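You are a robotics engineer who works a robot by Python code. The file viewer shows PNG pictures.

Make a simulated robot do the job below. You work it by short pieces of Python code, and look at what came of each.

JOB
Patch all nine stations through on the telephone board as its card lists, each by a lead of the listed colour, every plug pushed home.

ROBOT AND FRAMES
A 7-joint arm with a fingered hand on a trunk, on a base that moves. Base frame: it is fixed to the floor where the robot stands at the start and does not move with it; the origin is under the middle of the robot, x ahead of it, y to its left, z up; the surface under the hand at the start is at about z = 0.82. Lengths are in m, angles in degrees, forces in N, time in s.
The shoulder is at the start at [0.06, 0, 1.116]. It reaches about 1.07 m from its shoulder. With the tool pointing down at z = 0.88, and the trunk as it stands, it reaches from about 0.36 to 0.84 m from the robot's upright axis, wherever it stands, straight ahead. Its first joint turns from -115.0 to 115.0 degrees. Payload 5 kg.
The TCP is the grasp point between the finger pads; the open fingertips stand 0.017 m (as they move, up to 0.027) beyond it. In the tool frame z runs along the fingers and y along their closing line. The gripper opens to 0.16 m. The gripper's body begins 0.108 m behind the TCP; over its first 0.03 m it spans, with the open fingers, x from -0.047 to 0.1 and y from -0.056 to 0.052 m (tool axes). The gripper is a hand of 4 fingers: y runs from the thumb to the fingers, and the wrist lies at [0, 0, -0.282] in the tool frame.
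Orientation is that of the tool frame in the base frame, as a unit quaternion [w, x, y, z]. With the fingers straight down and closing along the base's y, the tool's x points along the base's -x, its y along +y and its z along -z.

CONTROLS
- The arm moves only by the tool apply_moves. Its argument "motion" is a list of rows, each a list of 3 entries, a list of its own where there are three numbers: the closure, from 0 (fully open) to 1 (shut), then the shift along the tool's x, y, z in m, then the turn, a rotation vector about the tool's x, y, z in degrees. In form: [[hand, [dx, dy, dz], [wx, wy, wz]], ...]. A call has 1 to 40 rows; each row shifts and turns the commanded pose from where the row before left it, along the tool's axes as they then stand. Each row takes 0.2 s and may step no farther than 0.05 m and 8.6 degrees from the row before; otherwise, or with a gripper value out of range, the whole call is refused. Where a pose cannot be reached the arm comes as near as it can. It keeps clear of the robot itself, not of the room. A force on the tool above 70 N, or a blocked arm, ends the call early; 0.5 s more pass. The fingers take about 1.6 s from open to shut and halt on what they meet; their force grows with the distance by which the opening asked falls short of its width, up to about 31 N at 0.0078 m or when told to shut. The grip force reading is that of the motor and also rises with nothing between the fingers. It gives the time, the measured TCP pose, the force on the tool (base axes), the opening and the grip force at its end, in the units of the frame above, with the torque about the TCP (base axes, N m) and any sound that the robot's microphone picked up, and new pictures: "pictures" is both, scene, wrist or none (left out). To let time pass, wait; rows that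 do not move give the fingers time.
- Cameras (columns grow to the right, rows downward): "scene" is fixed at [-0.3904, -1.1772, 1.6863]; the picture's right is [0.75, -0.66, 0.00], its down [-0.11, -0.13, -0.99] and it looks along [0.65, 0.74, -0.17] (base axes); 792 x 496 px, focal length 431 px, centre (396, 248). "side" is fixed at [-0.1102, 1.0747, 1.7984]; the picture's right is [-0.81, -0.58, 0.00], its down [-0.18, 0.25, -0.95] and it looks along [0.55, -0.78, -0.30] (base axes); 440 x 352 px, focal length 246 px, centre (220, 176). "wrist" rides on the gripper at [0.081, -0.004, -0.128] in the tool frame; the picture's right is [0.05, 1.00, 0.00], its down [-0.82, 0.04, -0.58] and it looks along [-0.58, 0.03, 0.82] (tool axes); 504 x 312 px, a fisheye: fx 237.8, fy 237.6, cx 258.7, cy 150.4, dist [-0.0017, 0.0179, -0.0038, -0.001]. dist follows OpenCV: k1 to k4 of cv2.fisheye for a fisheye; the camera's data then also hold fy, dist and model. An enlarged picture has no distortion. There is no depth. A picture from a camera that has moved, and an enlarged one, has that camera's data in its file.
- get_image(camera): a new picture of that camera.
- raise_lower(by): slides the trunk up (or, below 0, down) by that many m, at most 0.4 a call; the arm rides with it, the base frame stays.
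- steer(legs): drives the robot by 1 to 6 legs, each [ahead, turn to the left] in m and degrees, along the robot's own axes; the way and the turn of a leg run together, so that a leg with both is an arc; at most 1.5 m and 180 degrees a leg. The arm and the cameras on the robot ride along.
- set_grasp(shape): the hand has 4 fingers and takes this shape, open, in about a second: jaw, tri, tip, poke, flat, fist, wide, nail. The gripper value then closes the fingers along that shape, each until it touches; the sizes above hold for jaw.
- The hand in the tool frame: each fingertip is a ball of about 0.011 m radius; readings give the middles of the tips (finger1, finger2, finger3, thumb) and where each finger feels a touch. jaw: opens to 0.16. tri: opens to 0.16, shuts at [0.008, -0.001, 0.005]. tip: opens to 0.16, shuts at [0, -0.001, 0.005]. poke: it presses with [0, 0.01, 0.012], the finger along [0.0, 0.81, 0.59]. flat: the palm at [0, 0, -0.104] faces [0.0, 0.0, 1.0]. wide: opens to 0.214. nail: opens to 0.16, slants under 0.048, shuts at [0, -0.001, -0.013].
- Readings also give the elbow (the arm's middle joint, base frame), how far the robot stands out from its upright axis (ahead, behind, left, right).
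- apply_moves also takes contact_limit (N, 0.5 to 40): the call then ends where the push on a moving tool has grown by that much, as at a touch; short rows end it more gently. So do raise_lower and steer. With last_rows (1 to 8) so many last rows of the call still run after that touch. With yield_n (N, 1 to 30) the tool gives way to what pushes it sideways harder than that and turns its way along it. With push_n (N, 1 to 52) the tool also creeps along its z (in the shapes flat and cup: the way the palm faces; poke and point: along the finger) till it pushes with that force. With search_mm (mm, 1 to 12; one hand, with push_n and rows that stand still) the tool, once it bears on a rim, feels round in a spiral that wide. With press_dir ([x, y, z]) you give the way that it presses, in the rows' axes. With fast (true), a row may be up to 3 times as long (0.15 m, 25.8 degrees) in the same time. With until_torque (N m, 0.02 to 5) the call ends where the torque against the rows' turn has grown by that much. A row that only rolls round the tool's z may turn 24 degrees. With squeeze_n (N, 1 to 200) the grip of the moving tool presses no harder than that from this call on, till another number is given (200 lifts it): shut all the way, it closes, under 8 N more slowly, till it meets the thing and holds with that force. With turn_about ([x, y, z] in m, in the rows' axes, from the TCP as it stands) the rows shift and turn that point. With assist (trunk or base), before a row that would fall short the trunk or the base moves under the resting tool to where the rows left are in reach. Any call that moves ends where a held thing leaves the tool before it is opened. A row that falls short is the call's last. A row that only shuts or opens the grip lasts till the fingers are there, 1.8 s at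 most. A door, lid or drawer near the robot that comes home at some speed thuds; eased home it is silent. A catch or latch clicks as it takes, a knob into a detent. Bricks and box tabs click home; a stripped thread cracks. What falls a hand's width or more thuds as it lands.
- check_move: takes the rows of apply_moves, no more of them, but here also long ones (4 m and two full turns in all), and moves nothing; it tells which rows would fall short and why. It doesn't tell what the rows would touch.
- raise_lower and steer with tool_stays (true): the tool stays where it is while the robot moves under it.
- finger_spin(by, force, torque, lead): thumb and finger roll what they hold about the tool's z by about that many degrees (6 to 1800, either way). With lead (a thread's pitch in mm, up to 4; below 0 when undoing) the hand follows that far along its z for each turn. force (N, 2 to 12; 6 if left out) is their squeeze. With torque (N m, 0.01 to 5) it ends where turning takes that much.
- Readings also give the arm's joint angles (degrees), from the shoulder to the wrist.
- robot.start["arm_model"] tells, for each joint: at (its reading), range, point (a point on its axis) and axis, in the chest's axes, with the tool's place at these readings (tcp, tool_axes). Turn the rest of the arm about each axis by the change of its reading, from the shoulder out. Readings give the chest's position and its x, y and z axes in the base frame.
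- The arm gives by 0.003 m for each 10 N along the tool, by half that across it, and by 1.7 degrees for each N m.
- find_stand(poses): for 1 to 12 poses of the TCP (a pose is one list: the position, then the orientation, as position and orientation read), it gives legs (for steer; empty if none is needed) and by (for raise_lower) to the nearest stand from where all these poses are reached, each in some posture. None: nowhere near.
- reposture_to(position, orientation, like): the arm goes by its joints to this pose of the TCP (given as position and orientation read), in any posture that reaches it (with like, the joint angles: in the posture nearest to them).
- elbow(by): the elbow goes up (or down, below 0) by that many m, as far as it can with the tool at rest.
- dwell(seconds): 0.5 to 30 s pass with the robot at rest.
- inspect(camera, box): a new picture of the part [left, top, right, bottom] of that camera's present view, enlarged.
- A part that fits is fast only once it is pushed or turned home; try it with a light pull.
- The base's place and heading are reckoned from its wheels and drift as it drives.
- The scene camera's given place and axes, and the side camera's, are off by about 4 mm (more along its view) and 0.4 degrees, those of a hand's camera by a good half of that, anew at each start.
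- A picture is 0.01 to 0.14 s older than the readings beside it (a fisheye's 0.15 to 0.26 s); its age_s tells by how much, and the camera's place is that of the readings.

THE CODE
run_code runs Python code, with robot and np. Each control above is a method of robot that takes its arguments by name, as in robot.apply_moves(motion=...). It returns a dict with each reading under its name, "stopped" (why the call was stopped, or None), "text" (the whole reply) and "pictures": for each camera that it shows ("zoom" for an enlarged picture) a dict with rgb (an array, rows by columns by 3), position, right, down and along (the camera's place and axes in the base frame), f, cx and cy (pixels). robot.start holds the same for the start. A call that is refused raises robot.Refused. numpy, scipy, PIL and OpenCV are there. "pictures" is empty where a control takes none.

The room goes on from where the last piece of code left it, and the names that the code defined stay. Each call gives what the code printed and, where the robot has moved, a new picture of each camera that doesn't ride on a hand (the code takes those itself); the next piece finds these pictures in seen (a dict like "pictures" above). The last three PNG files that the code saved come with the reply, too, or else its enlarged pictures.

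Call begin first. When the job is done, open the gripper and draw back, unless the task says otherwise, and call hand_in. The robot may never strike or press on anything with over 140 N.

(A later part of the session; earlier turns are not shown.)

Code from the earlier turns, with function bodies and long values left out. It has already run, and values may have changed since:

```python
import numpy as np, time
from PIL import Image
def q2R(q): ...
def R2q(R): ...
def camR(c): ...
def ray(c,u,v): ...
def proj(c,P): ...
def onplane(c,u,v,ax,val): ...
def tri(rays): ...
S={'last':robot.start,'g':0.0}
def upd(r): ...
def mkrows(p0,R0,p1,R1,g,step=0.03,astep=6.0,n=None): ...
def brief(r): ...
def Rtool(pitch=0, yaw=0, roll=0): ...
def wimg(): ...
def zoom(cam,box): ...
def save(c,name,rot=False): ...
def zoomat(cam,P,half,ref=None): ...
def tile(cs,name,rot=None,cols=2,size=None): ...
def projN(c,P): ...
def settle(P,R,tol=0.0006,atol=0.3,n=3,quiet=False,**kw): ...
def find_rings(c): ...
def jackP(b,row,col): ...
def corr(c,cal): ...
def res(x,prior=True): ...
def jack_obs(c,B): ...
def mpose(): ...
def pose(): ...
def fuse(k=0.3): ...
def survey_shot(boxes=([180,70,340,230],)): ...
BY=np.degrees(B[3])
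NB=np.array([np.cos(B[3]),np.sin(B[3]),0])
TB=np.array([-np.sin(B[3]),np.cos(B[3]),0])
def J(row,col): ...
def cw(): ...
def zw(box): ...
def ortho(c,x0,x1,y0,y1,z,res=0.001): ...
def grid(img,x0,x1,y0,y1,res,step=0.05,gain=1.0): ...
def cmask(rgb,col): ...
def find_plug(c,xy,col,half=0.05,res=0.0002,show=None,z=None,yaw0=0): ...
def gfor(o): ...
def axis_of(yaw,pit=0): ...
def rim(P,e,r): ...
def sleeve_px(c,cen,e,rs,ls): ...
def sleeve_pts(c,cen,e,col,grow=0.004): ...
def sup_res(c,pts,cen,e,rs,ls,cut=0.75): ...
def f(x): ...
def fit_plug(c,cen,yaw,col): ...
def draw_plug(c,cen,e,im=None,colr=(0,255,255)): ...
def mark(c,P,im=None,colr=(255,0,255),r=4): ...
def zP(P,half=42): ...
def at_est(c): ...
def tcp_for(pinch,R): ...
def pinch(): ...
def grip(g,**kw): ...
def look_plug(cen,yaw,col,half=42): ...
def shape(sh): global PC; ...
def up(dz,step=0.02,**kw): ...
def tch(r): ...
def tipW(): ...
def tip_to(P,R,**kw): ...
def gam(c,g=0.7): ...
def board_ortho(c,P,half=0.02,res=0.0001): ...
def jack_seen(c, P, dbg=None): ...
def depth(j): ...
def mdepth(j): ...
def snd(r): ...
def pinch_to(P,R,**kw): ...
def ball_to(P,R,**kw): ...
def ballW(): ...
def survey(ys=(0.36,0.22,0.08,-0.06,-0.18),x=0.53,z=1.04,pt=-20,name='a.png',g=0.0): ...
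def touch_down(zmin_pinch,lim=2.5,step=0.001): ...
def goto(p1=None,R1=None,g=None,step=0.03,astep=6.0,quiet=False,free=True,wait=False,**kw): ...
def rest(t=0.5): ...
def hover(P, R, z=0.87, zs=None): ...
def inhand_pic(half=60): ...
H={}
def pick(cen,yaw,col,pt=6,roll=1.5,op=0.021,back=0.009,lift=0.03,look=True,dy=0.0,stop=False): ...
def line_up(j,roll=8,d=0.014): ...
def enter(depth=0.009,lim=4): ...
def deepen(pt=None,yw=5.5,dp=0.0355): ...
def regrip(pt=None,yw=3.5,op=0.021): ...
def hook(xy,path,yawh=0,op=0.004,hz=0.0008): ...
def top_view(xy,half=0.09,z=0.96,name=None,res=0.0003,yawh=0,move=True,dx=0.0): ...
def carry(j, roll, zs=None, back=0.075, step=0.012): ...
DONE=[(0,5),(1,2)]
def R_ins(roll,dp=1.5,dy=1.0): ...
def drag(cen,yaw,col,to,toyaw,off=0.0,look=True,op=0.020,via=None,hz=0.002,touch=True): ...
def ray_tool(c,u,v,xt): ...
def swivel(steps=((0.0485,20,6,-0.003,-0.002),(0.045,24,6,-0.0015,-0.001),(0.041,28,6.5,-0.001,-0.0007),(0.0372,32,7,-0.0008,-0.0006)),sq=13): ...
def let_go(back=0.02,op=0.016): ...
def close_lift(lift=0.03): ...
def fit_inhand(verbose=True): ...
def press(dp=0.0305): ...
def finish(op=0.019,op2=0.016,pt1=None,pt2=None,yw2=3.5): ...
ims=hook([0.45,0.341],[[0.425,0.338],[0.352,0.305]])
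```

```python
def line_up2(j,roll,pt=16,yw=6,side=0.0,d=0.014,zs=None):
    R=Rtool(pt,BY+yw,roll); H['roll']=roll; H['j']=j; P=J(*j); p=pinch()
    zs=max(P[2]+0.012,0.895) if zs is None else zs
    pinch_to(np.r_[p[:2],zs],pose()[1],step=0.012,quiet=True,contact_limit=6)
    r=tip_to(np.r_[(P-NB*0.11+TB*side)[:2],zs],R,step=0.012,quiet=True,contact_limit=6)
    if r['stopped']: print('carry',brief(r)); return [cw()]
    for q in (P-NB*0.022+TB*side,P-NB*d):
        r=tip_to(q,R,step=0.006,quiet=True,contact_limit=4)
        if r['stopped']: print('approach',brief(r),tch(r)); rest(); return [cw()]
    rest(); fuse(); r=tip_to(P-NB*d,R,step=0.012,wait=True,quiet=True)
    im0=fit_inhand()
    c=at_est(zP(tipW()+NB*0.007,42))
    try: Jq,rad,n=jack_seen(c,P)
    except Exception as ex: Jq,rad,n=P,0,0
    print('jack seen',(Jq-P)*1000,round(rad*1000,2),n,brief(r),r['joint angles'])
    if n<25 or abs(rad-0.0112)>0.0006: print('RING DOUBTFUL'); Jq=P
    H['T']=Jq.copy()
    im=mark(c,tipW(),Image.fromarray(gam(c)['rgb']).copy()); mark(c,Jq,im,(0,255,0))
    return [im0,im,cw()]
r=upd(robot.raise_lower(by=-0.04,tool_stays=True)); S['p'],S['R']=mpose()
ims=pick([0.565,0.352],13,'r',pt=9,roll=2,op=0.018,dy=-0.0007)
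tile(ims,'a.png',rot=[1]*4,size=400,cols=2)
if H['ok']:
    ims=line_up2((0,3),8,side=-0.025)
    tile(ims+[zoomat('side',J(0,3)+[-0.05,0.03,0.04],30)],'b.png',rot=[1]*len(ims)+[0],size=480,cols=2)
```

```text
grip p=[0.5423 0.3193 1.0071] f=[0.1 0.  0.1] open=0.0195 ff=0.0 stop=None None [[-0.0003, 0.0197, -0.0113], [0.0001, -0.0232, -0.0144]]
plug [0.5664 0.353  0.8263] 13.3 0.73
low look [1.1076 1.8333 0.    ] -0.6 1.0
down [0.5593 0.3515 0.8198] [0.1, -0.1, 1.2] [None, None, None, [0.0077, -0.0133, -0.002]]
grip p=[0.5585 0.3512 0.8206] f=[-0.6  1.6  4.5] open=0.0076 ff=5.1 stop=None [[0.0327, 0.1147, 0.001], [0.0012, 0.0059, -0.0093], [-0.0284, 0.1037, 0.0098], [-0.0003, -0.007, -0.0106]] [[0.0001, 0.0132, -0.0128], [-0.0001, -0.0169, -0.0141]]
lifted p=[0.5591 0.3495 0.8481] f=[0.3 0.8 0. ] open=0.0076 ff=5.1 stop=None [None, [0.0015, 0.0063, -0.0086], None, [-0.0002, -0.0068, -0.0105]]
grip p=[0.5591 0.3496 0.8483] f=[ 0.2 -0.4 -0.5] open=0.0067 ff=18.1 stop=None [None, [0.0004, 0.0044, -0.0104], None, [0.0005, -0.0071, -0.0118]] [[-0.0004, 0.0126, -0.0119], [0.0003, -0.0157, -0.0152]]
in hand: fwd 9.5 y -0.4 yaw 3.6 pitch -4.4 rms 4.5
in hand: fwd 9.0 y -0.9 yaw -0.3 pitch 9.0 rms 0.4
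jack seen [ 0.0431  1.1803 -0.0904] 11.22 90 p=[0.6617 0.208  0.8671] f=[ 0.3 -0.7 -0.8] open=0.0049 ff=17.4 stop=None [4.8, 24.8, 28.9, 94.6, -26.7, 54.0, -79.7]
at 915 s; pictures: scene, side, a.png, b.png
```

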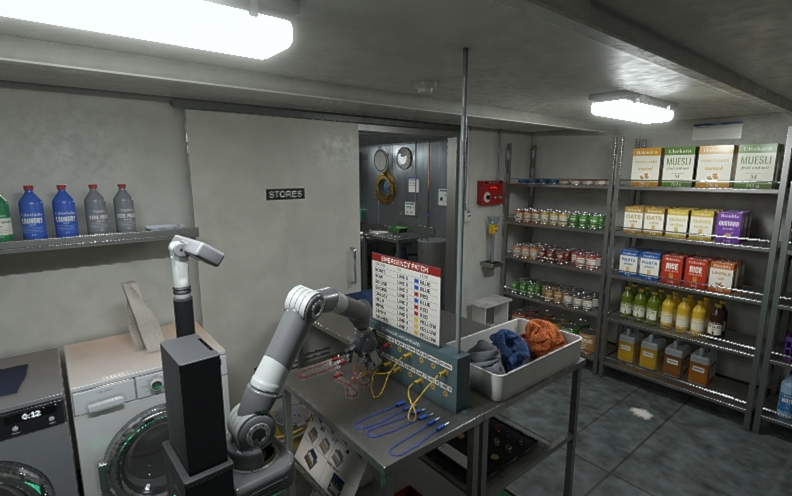

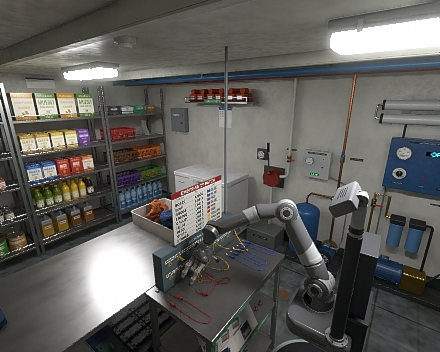

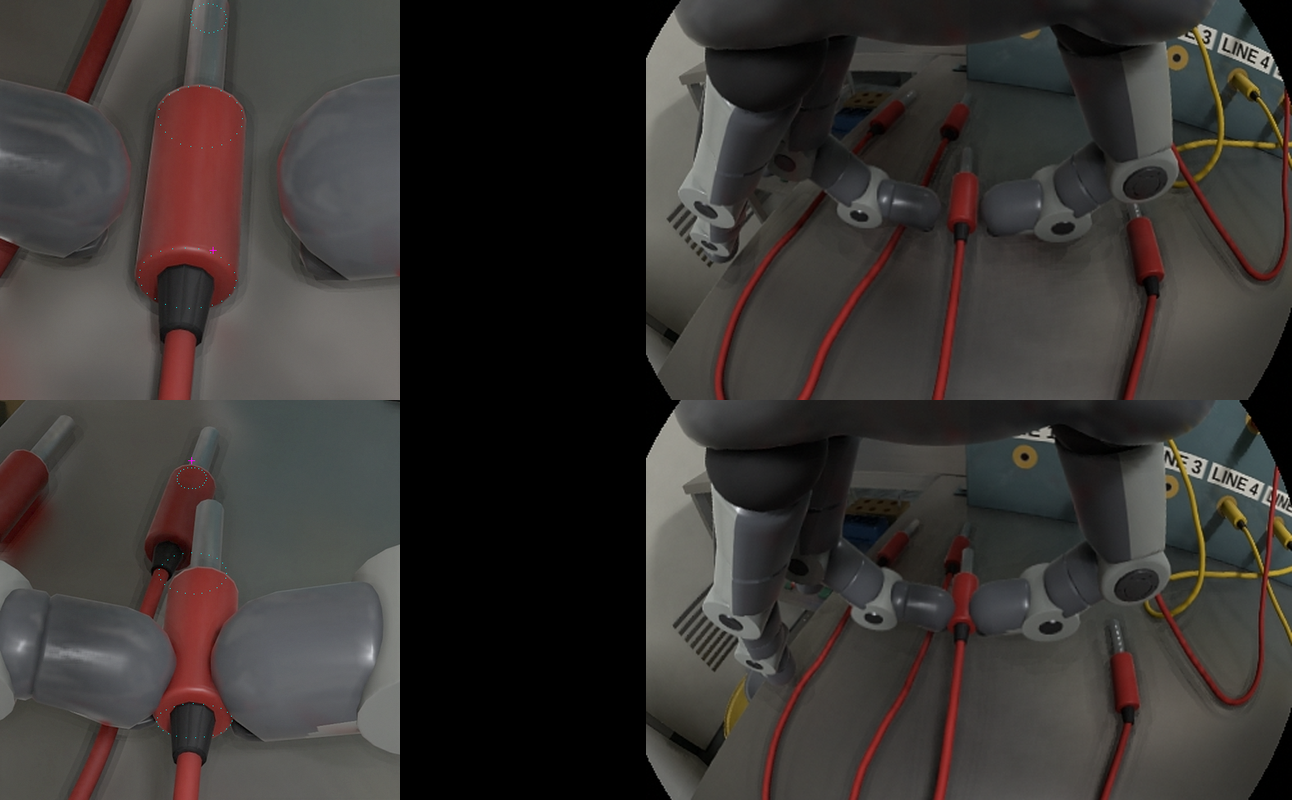

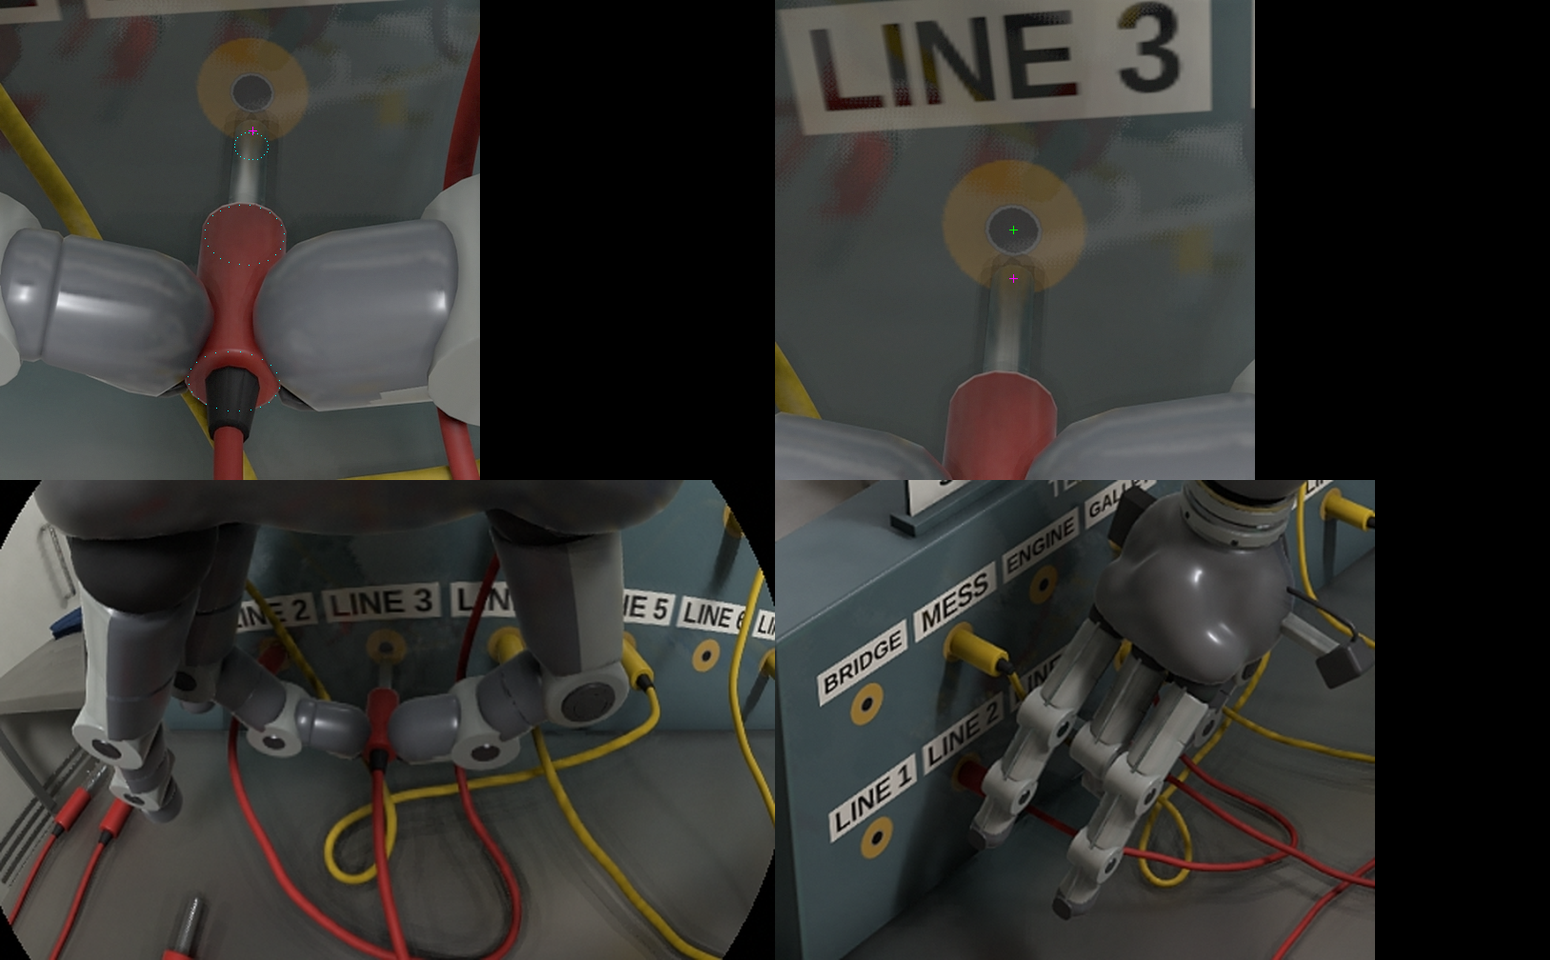

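```python
st,im=enter(depth=0.0065); print(tch(S['last'])); ims=[im]
if not st:
    st,ii=swivel(); ims+=ii
tile(ims+[zoomat('side',J(0,3)+[-0.04,0.03,0.04],25)],'a.png',rot=[1]*len(ims)+[0],size=440,cols=3)
```

```text
enter: stop False f [-2.2, -0.3, -0.9] m [-0.01, -0.14, 0.02] depth 7.0
[None, [0.0, 0.0049, -0.0093], None, [-0.0006, -0.0068, -0.0087]]
grip p=[0.6828 0.2113 0.8688] f=[-0.3 -0.7  0. ] open=0.0047 ff=14.5 stop=None [None, [0.0014, 0.0056, -0.0097], None, [-0.0001, -0.0076, -0.0084]] [[0.0, 0.0115, -0.0119], [-0.0002, -0.016, -0.0141]]
20 stop None f [-0.9, -2.1, -3.1] m [-0.01, 0.07, -0.08] dp 47.9 0.0037 [None, [0.0012, 0.0054, -0.0079], None, [-0.0038, -0.0079, -0.005]] 49.6
24 stop None f [-3.3, -3.5, -3.5] m [0.04, 0.04, -0.1] dp 45.4 0.0035 [None, [0.001, 0.0051, -0.0073], [-0.0401, 0.0744, -0.0701], [-0.0035, -0.0079, -0.0024]] 43.3
28 stop None f [-5.1, -3.1, -0.4] m [-0.02, 0.07, -0.14] dp 41.6 0.0034 [None, [0.0013, 0.0049, -0.0073], None, [-0.0051, -0.0084, -0.0022]] 37.1
32 stop None f [-4.1, -3.4, -2.2] m [0.0, 0.03, -0.13] dp 38.3 0.0034 [None, [0.0009, 0.0052, -0.0063], None, [-0.0062, -0.0095, -0.0014]] 30.1
at 927 s; pictures: scene, side, a.png
```

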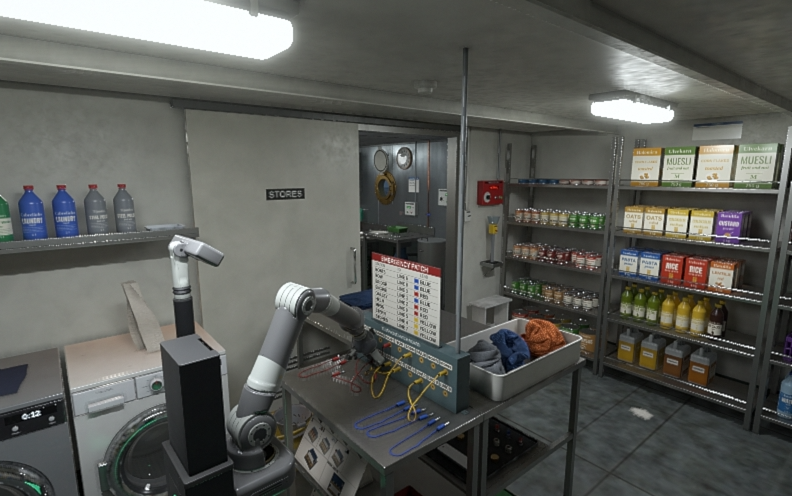

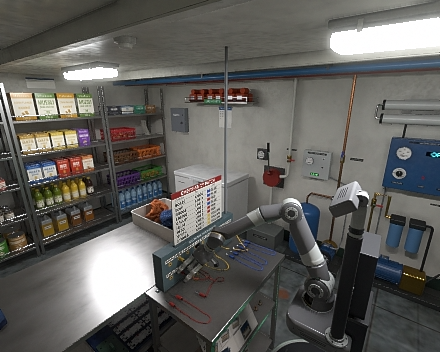

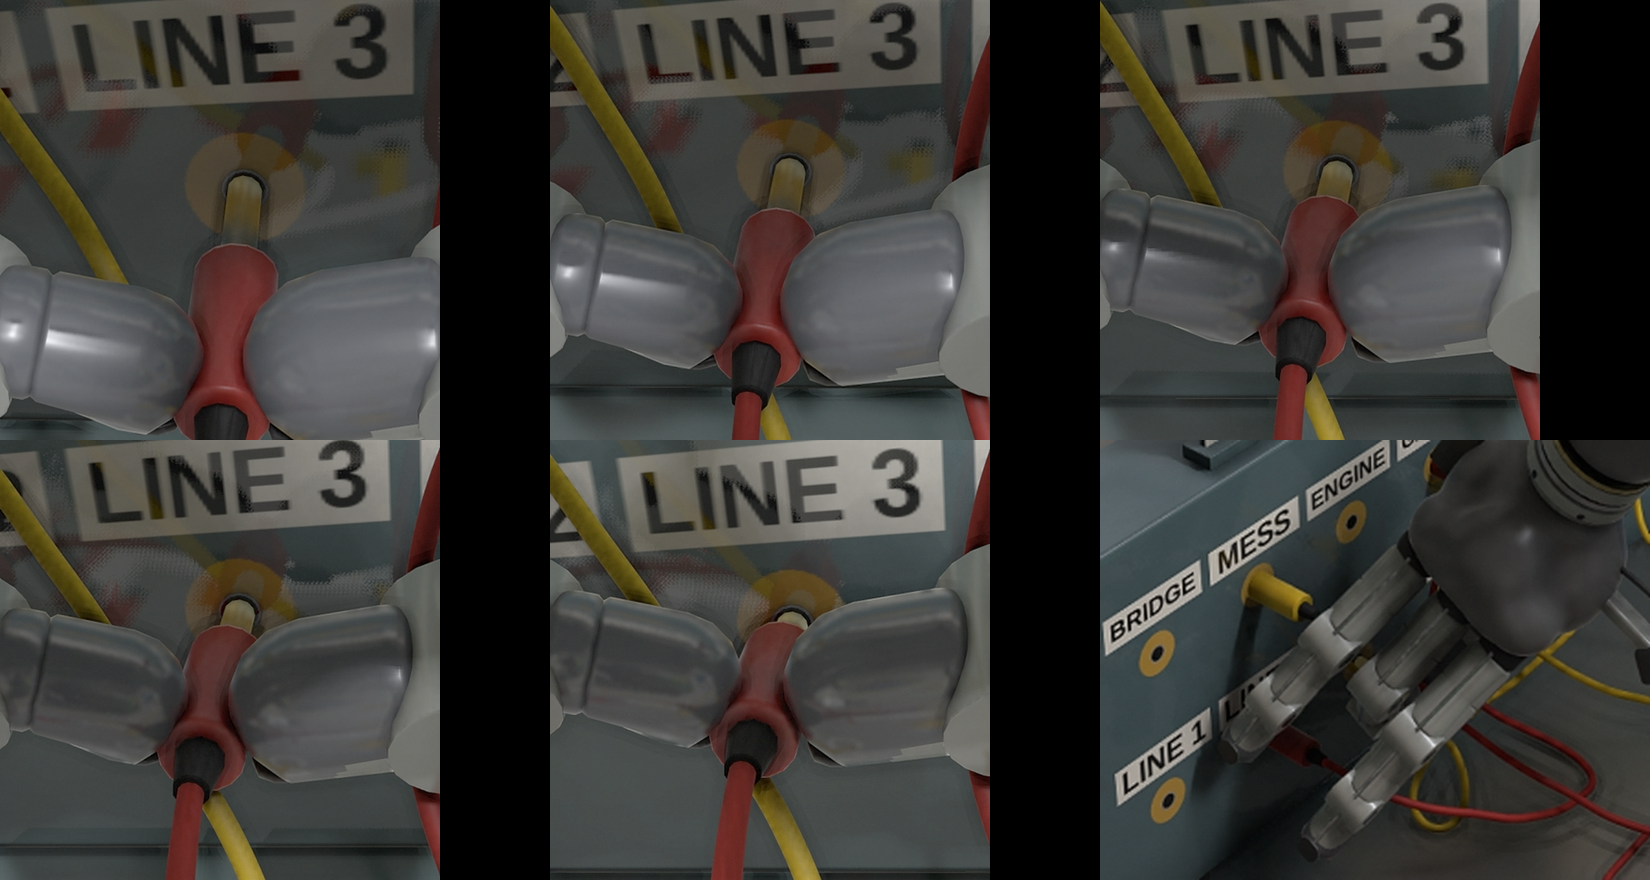

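```python
r=pinch_to(pinch(),Rtool(35,BY+7,H['roll']),astep=1.0,free=False,contact_limit=8,quiet=True)
b=regrip(pt=36,yw=6,op=0.018); print(brief(S['last']),tch(S['last']),S['last']['joint angles'])
tile([b,cw()],'a.png',rot=[1,1],size=480,cols=2)
```

```text
grip p=[0.694  0.2135 0.8763] f=[-0.5 -0.7  0.4] open=0.0194 ff=0.1 stop=None None [[0.0004, 0.02, -0.0114], [0.0, -0.0233, -0.0135]]
  jack again [-0.0533 -1.4574 -0.6375]
p=[0.6812 0.216  0.8706] f=[ 0.  -1.2 -0.7] open=0.0200 ff=0.0 stop=None None [-4.4, 17.4, 18.7, 109.5, -34.0, 22.0, -52.5]
at 932 s; pictures: scene, side, a.png
```

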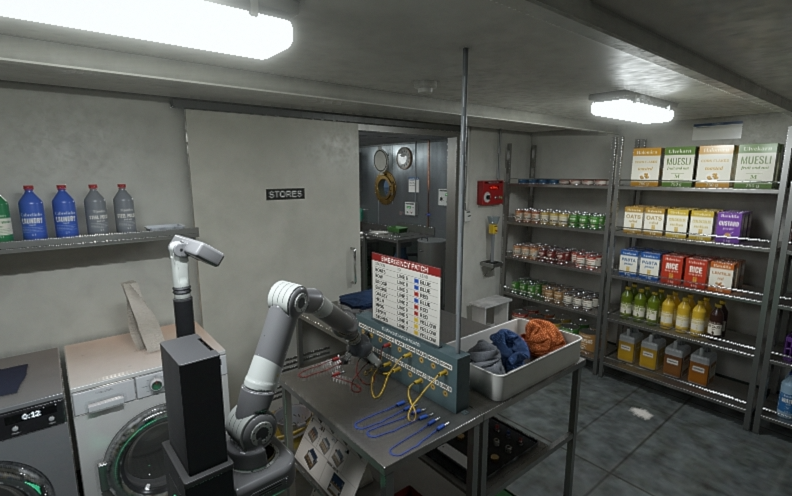

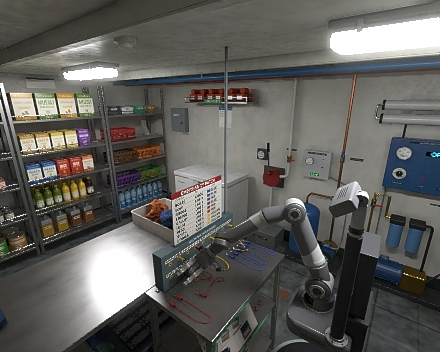

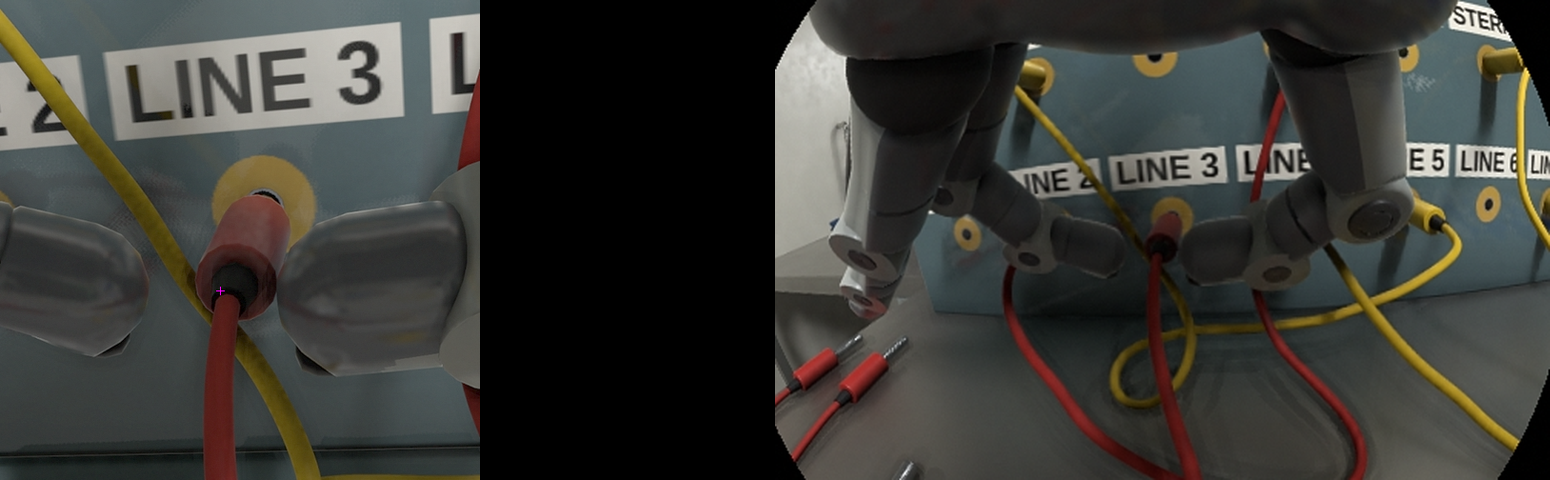

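```python
n0=len(S['sounds']); c=press(); ims=[c]
if len(S['sounds'])>n0 and 'snap' in S['sounds'][-1][1][0]:
    ims.append(let_go(back=0.03)); DONE.append((0,3))
    goto(pose()[0]+[-0.03,0,0.03],quiet=True,contact_limit=4); ims.append(cw())
    hover([0.55,0.22],Rtool(0),0.99)
    sv=survey(ys=(0.36,0.22,0.08),name='b.png')
tile(ims,'a.png',rot=[1]*3,size=400,cols=3)
```

```text
grip p=[0.6817 0.2155 0.87  ] f=[-0.7 -0.6  0. ] open=0.0036 ff=7.9 stop=None [None, [-0.0047, 0.0036, -0.0049], None, [-0.0068, -0.0077, -0.0024]] [[-0.0004, 0.0113, -0.012], [-0.0006, -0.0169, -0.014]]
   SOUND ['heard: snap']
press: stop False f [-22.6, -2.4, -1.6] m [0.02, -0.11, -0.29] ball dp 39.3 0.0031 [None, [-0.0031, 0.0017, -0.0109], None, [-0.007, -0.0083, -0.0079]] [(939.2, ['heard: snap'])]
grip p=[0.6975 0.2149 0.8712] f=[ 0.  -0.3  0.9] open=0.0179 ff=0.0 stop=None [None, None, None, [0.0011, -0.0643, -0.0251]] [[0.0001, 0.0183, -0.0114], [-0.0002, -0.0217, -0.015]]
clear p=[0.6492 0.2125 0.8981] f=[ 0.6 -0.7  0.3] open=0.0176 ff=0.1 stop=None
at 957 s; pictures: scene, side, b.png, a.png
```

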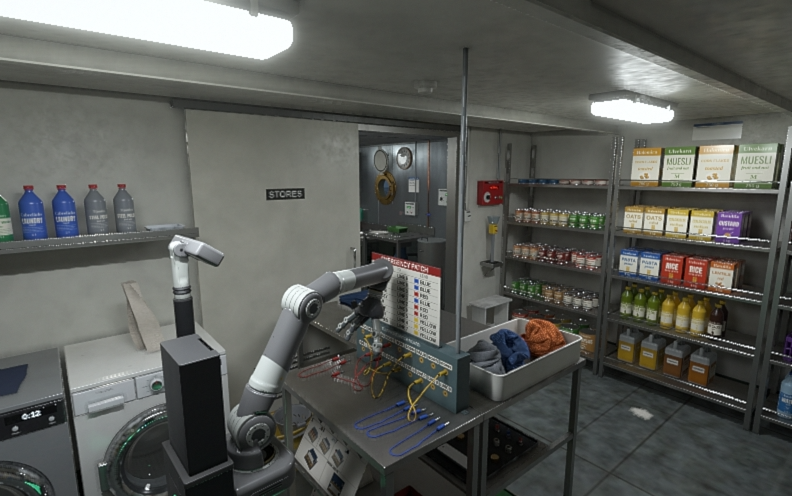

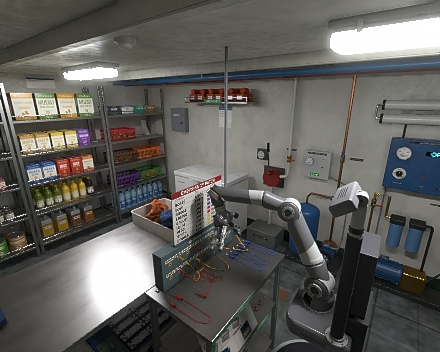

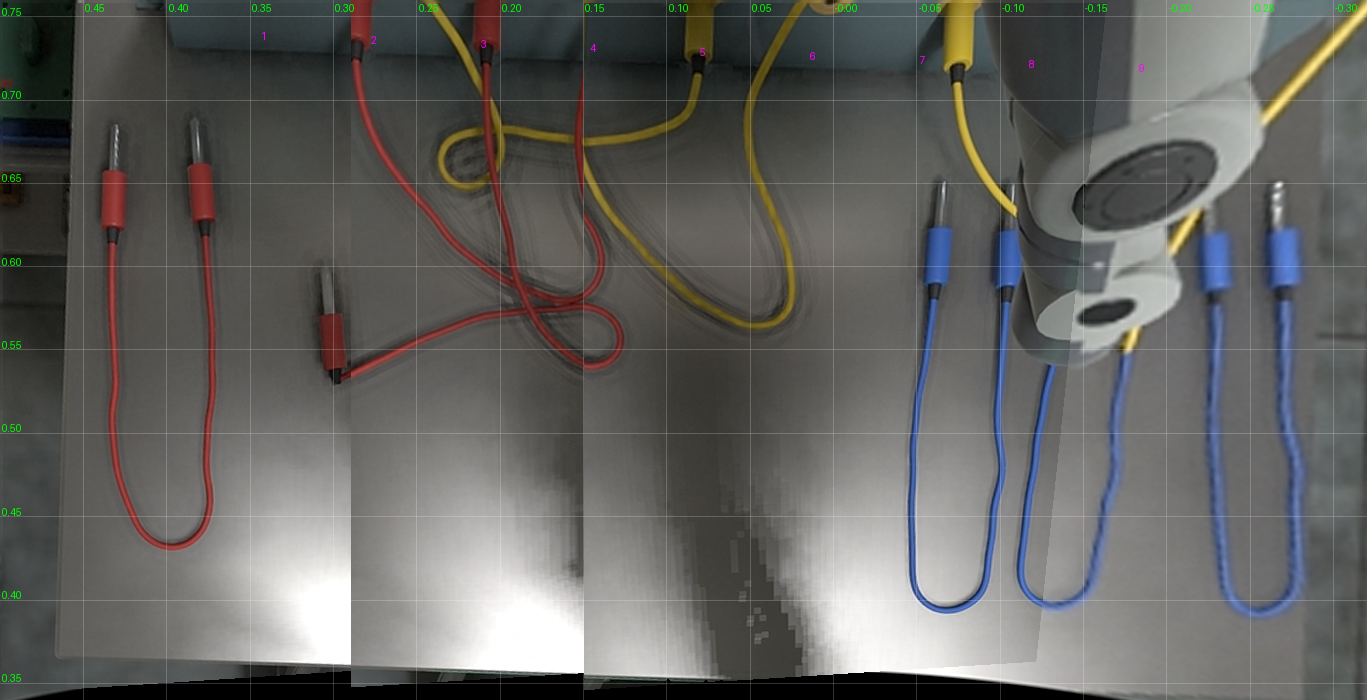

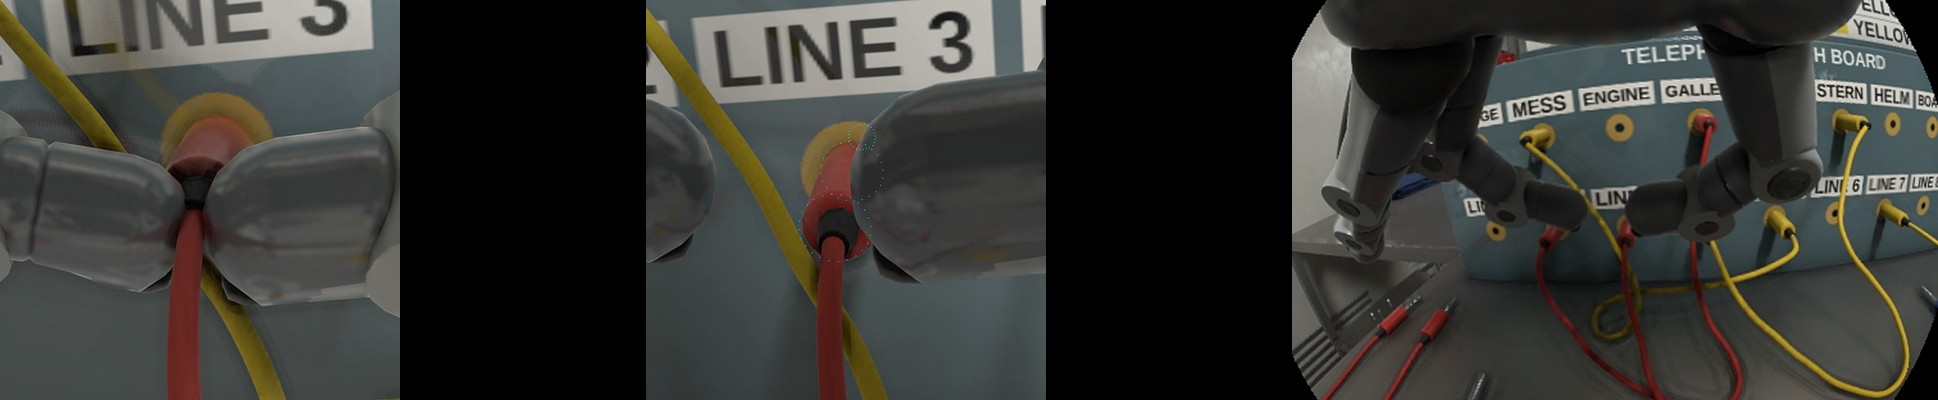

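```python
r=upd(robot.raise_lower(by=0.05,tool_stays=True)); S['p'],S['R']=mpose()
i1=drag([0.555,0.302],4,'r',[0.578,0.305],22,off=0.007,op=0.019)
grip(gfor(0.09)); im,c=top_view([0.56,0.31],name='b.png',half=0.10,z=0.99,res=0.0004)
tile(i1,'a.png',rot=[1]*3,size=380,cols=3)
```

```text
grip p=[0.5304 0.0772 1.0425] f=[-0.9 -0.1 -0.4] open=0.0204 ff=0.1 stop=None None [[0.0004, 0.0201, 0.0058], [0.0, -0.0242, 0.0033]]
plug [0.5562 0.3004 0.8263] 5.4 0.98
down [0.5644 0.2998 0.8388] [None, None, None, [0.0022, -0.0247, 0.0193]]
grip p=[0.564  0.3001 0.8403] f=[-0.7  0.2  1.6] open=0.0046 ff=3.2 stop=None [None, [0.0002, 0.006, 0.0107], None, [0.0001, -0.0058, 0.0102]] [[-0.0003, 0.0139, 0.0059], [0.0008, -0.0148, 0.0056]]
dragged p=[0.5854 0.3071 0.8413] f=[-0.5 -0.4  1.9] open=0.0035 ff=2.8 stop=None
grip p=[0.5854 0.3061 0.8418] f=[ 0.5 -0.1 -0.2] open=0.0187 ff=0.0 stop=None None [[0.0, 0.0211, 0.0076], [0.0004, -0.0227, 0.0049]]
grip p=[0.5848 0.3064 0.8727] f=[ 0.3  0.3 -0.2] open=0.0904 ff=0.0 stop=None None [[-0.0007, 0.0558, 0.0067], [0.0, -0.0576, 0.0044]]
at 980 s; pictures: scene, side, b.png, a.png
```

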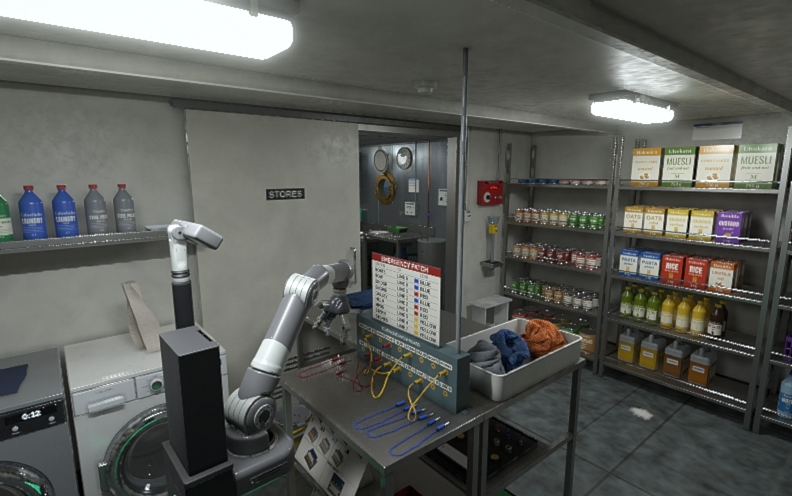

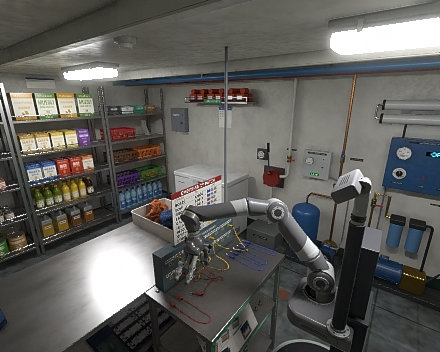

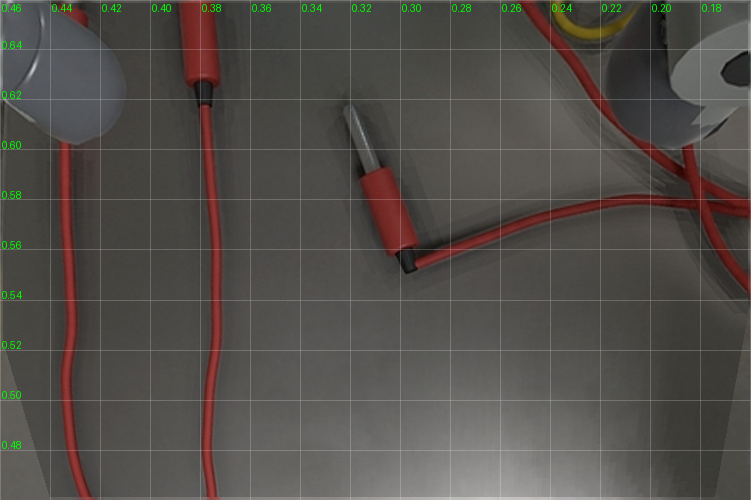

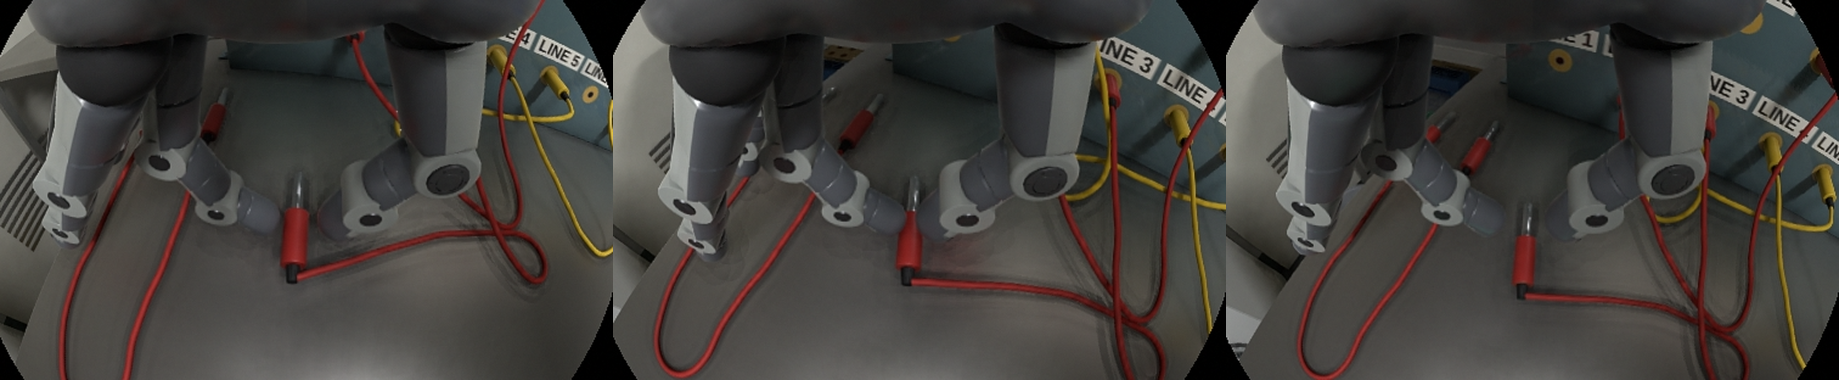

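```python
ims=pick([0.576,0.304],21,'r',pt=8,roll=2,op=0.021,back=0.0085)
tile(ims,'a.png',rot=[1]*4,size=400,cols=2)
if H['ok']:
    carry((1,1),1)
    ims=line_up((1,1),roll=1)
    if H['rms']<1.5:
        st,im=enter(depth=0.009); ims.append(im)
    tile(ims,'b.png',rot=[1]*4,size=480,cols=2)
```

```text
grip p=[0.5608 0.3093 0.9941] f=[-0.1  0.1 -0.4] open=0.0218 ff=0.0 stop=None None [[0.0011, 0.021, -0.0114], [-0.0003, -0.0245, -0.0136]]
plug [0.5755 0.3038 0.8263] 21.0 0.84
low look [ 2.4167 -0.6003  0.    ] -0.1 0.7
down [0.5699 0.3028 0.8191] [0.7, 0.6, 1.2] [None, None, None, [0.0082, -0.0138, -0.0019]]
grip p=[0.5704 0.3025 0.8196] f=[-0.8  0.5  1.1] open=0.0088 ff=4.9 stop=None [[0.0315, 0.1178, -0.0011], [-0.0001, 0.0053, -0.0106], None, [0.0002, -0.0076, -0.0116]] [[0.0008, 0.0125, -0.0119], [0.0005, -0.0175, -0.0141]]
lifted p=[0.5706 0.3015 0.8475] f=[-0.4 -0.6  0.4] open=0.0082 ff=5.1 stop=None [None, [0.0, 0.0053, -0.0101], None, [0.0003, -0.0078, -0.0101]]
grip p=[0.5706 0.3015 0.8475] f=[ 0.1  0.  -0.8] open=0.0064 ff=17.9 stop=None [None, [-0.0001, 0.0053, -0.0094], None, [0.0004, -0.0077, -0.0116]] [[0.0002, 0.0116, -0.0118], [-0.0001, -0.0166, -0.0139]]
in hand: fwd 7.6 y -1.0 yaw -0.8 pitch 7.9 rms 0.8
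in hand: fwd 7.4 y -1.0 yaw -0.9 pitch 6.9 rms 1.0
jack seen [0.0077 0.2103 0.4084] 11.22 86 p=[0.6666 0.3444 0.9561] f=[ 0.2  0.5 -0.1] open=0.0051 ff=17.9 stop=None [-18.4, 37.9, 22.5, 65.0, -44.0, 85.0, -73.9]
enter: stop False f [0.0, -0.3, 0.7] m [0.0, 0.02, -0.03] depth 7.7
at 1011 s; pictures: scene, side, a.png, b.png
```

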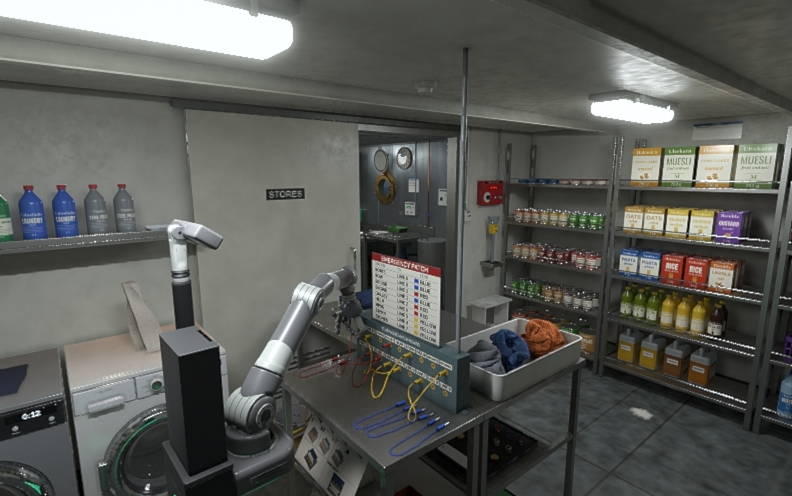

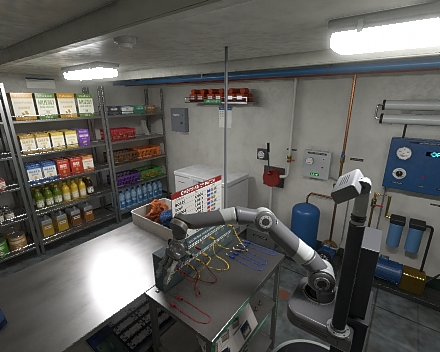

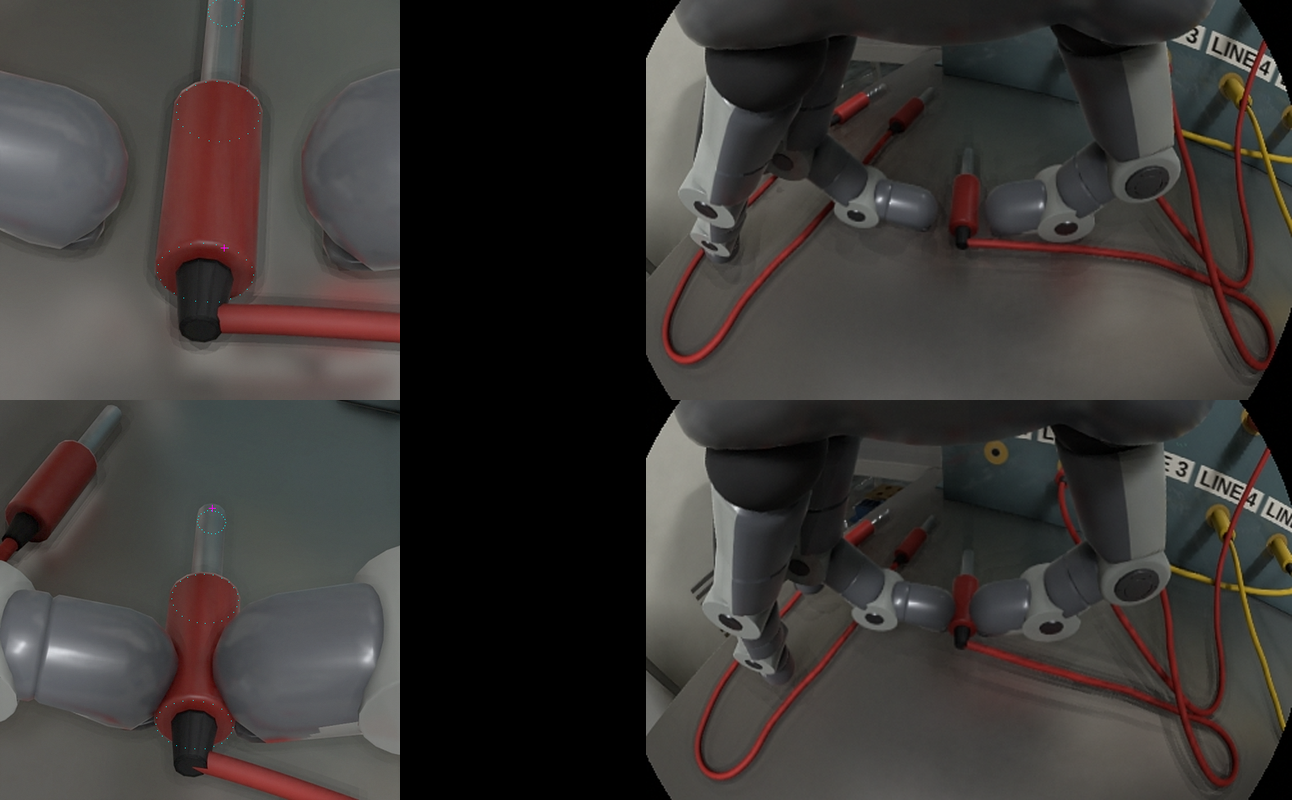

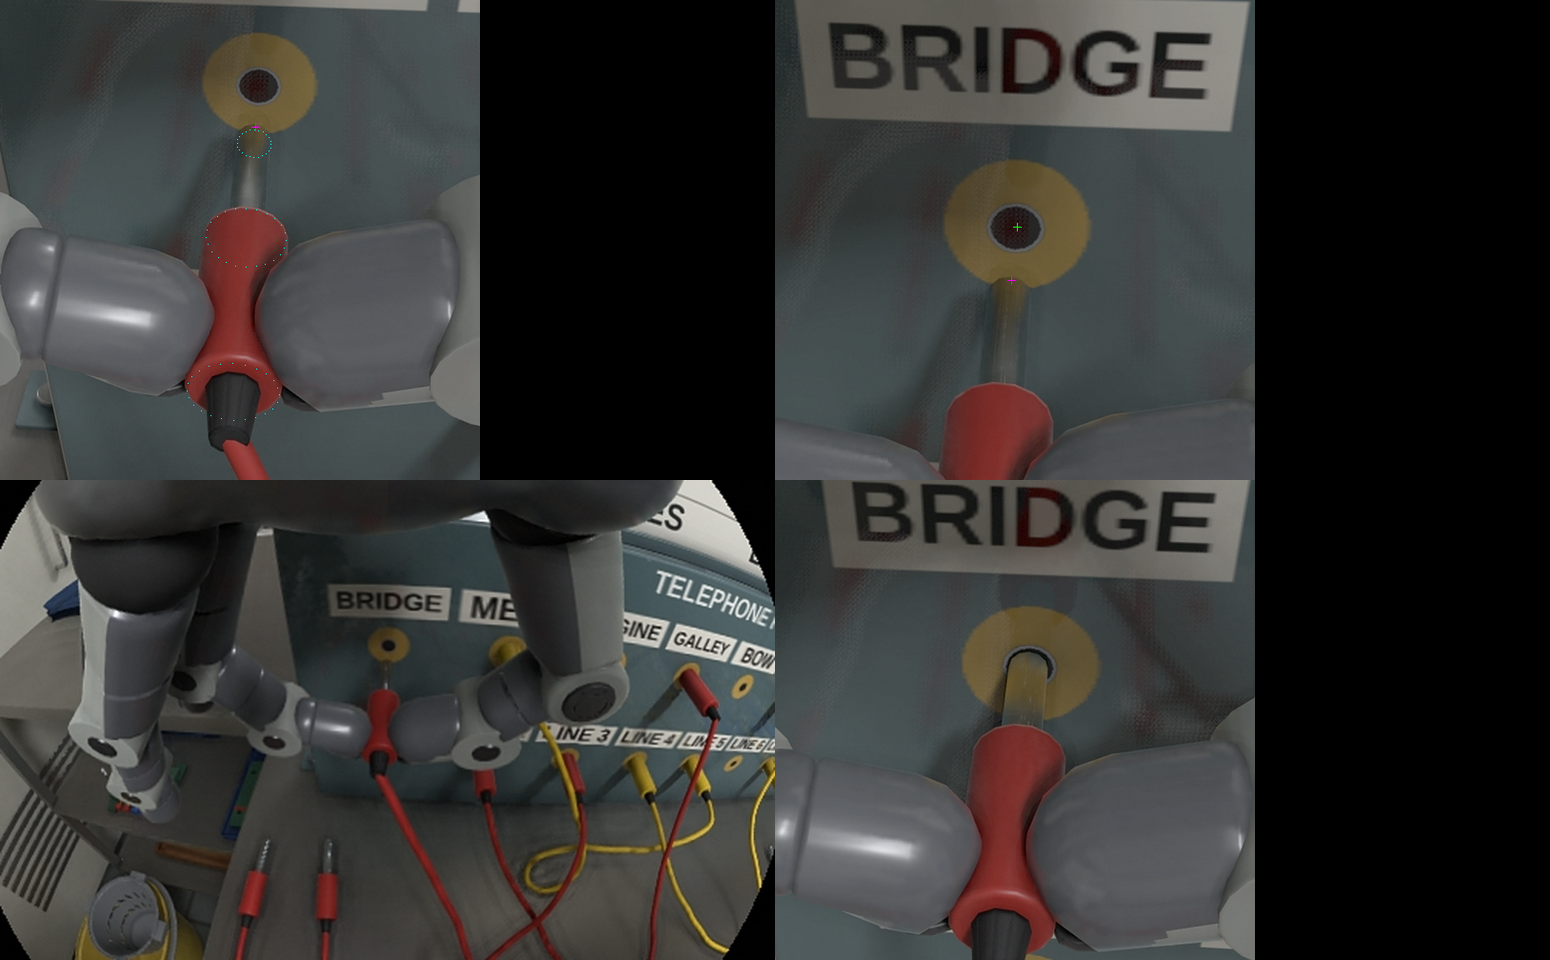

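```python
ims=finish()
tile(ims,'a.png',rot=[1]*5,size=380,cols=4)
if (1,1) in DONE:
    sv=survey(name='b.png')
```

```text
deepen: stop False f [-2.4, -2.5, -0.2] m [-0.01, 0.05, -0.1] dp 36.8 [None, [0.0011, 0.0046, -0.0095], None, [-0.0021, -0.0074, -0.0076]]
grip p=[0.6989 0.3452 0.9583] f=[ 0.2 -0.6  0.5] open=0.0200 ff=0.1 stop=None None [[-0.0003, 0.0211, -0.0124], [0.0003, -0.0235, -0.014]]
  jack again [-0.0146 -0.4002 -0.4548]
grip p=[0.6811 0.3456 0.952 ] f=[0.  0.1 1.1] open=0.0003 ff=15.3 stop=None [None, [-0.0007, 0.0007, -0.0121], None, [-0.0015, -0.0055, -0.0123]] [[0.0001, 0.0096, -0.0118], [0.0006, -0.0144, -0.014]]
   SOUND ['heard: snap']
press: stop False f [-23.2, -3.4, 2.2] m [0.03, -0.29, -0.17] ball dp 39.0 0.0012 [None, [-0.0012, 0.0004, -0.0136], None, [-0.0036, -0.0061, -0.013]] [(1025.4, ['heard: snap'])]
grip p=[0.6945 0.3446 0.9524] f=[ 0.7 -0.2 -0.2] open=0.0174 ff=0.0 stop=None None [[0.0001, 0.0183, -0.0121], [-0.0001, -0.0215, -0.0136]]
clear p=[0.6681 0.3466 0.9837] f=[0.4 0.2 0.2] open=0.0175 ff=0.0 stop=None
at 1042 s; pictures: scene, side, a.png, b.png
```

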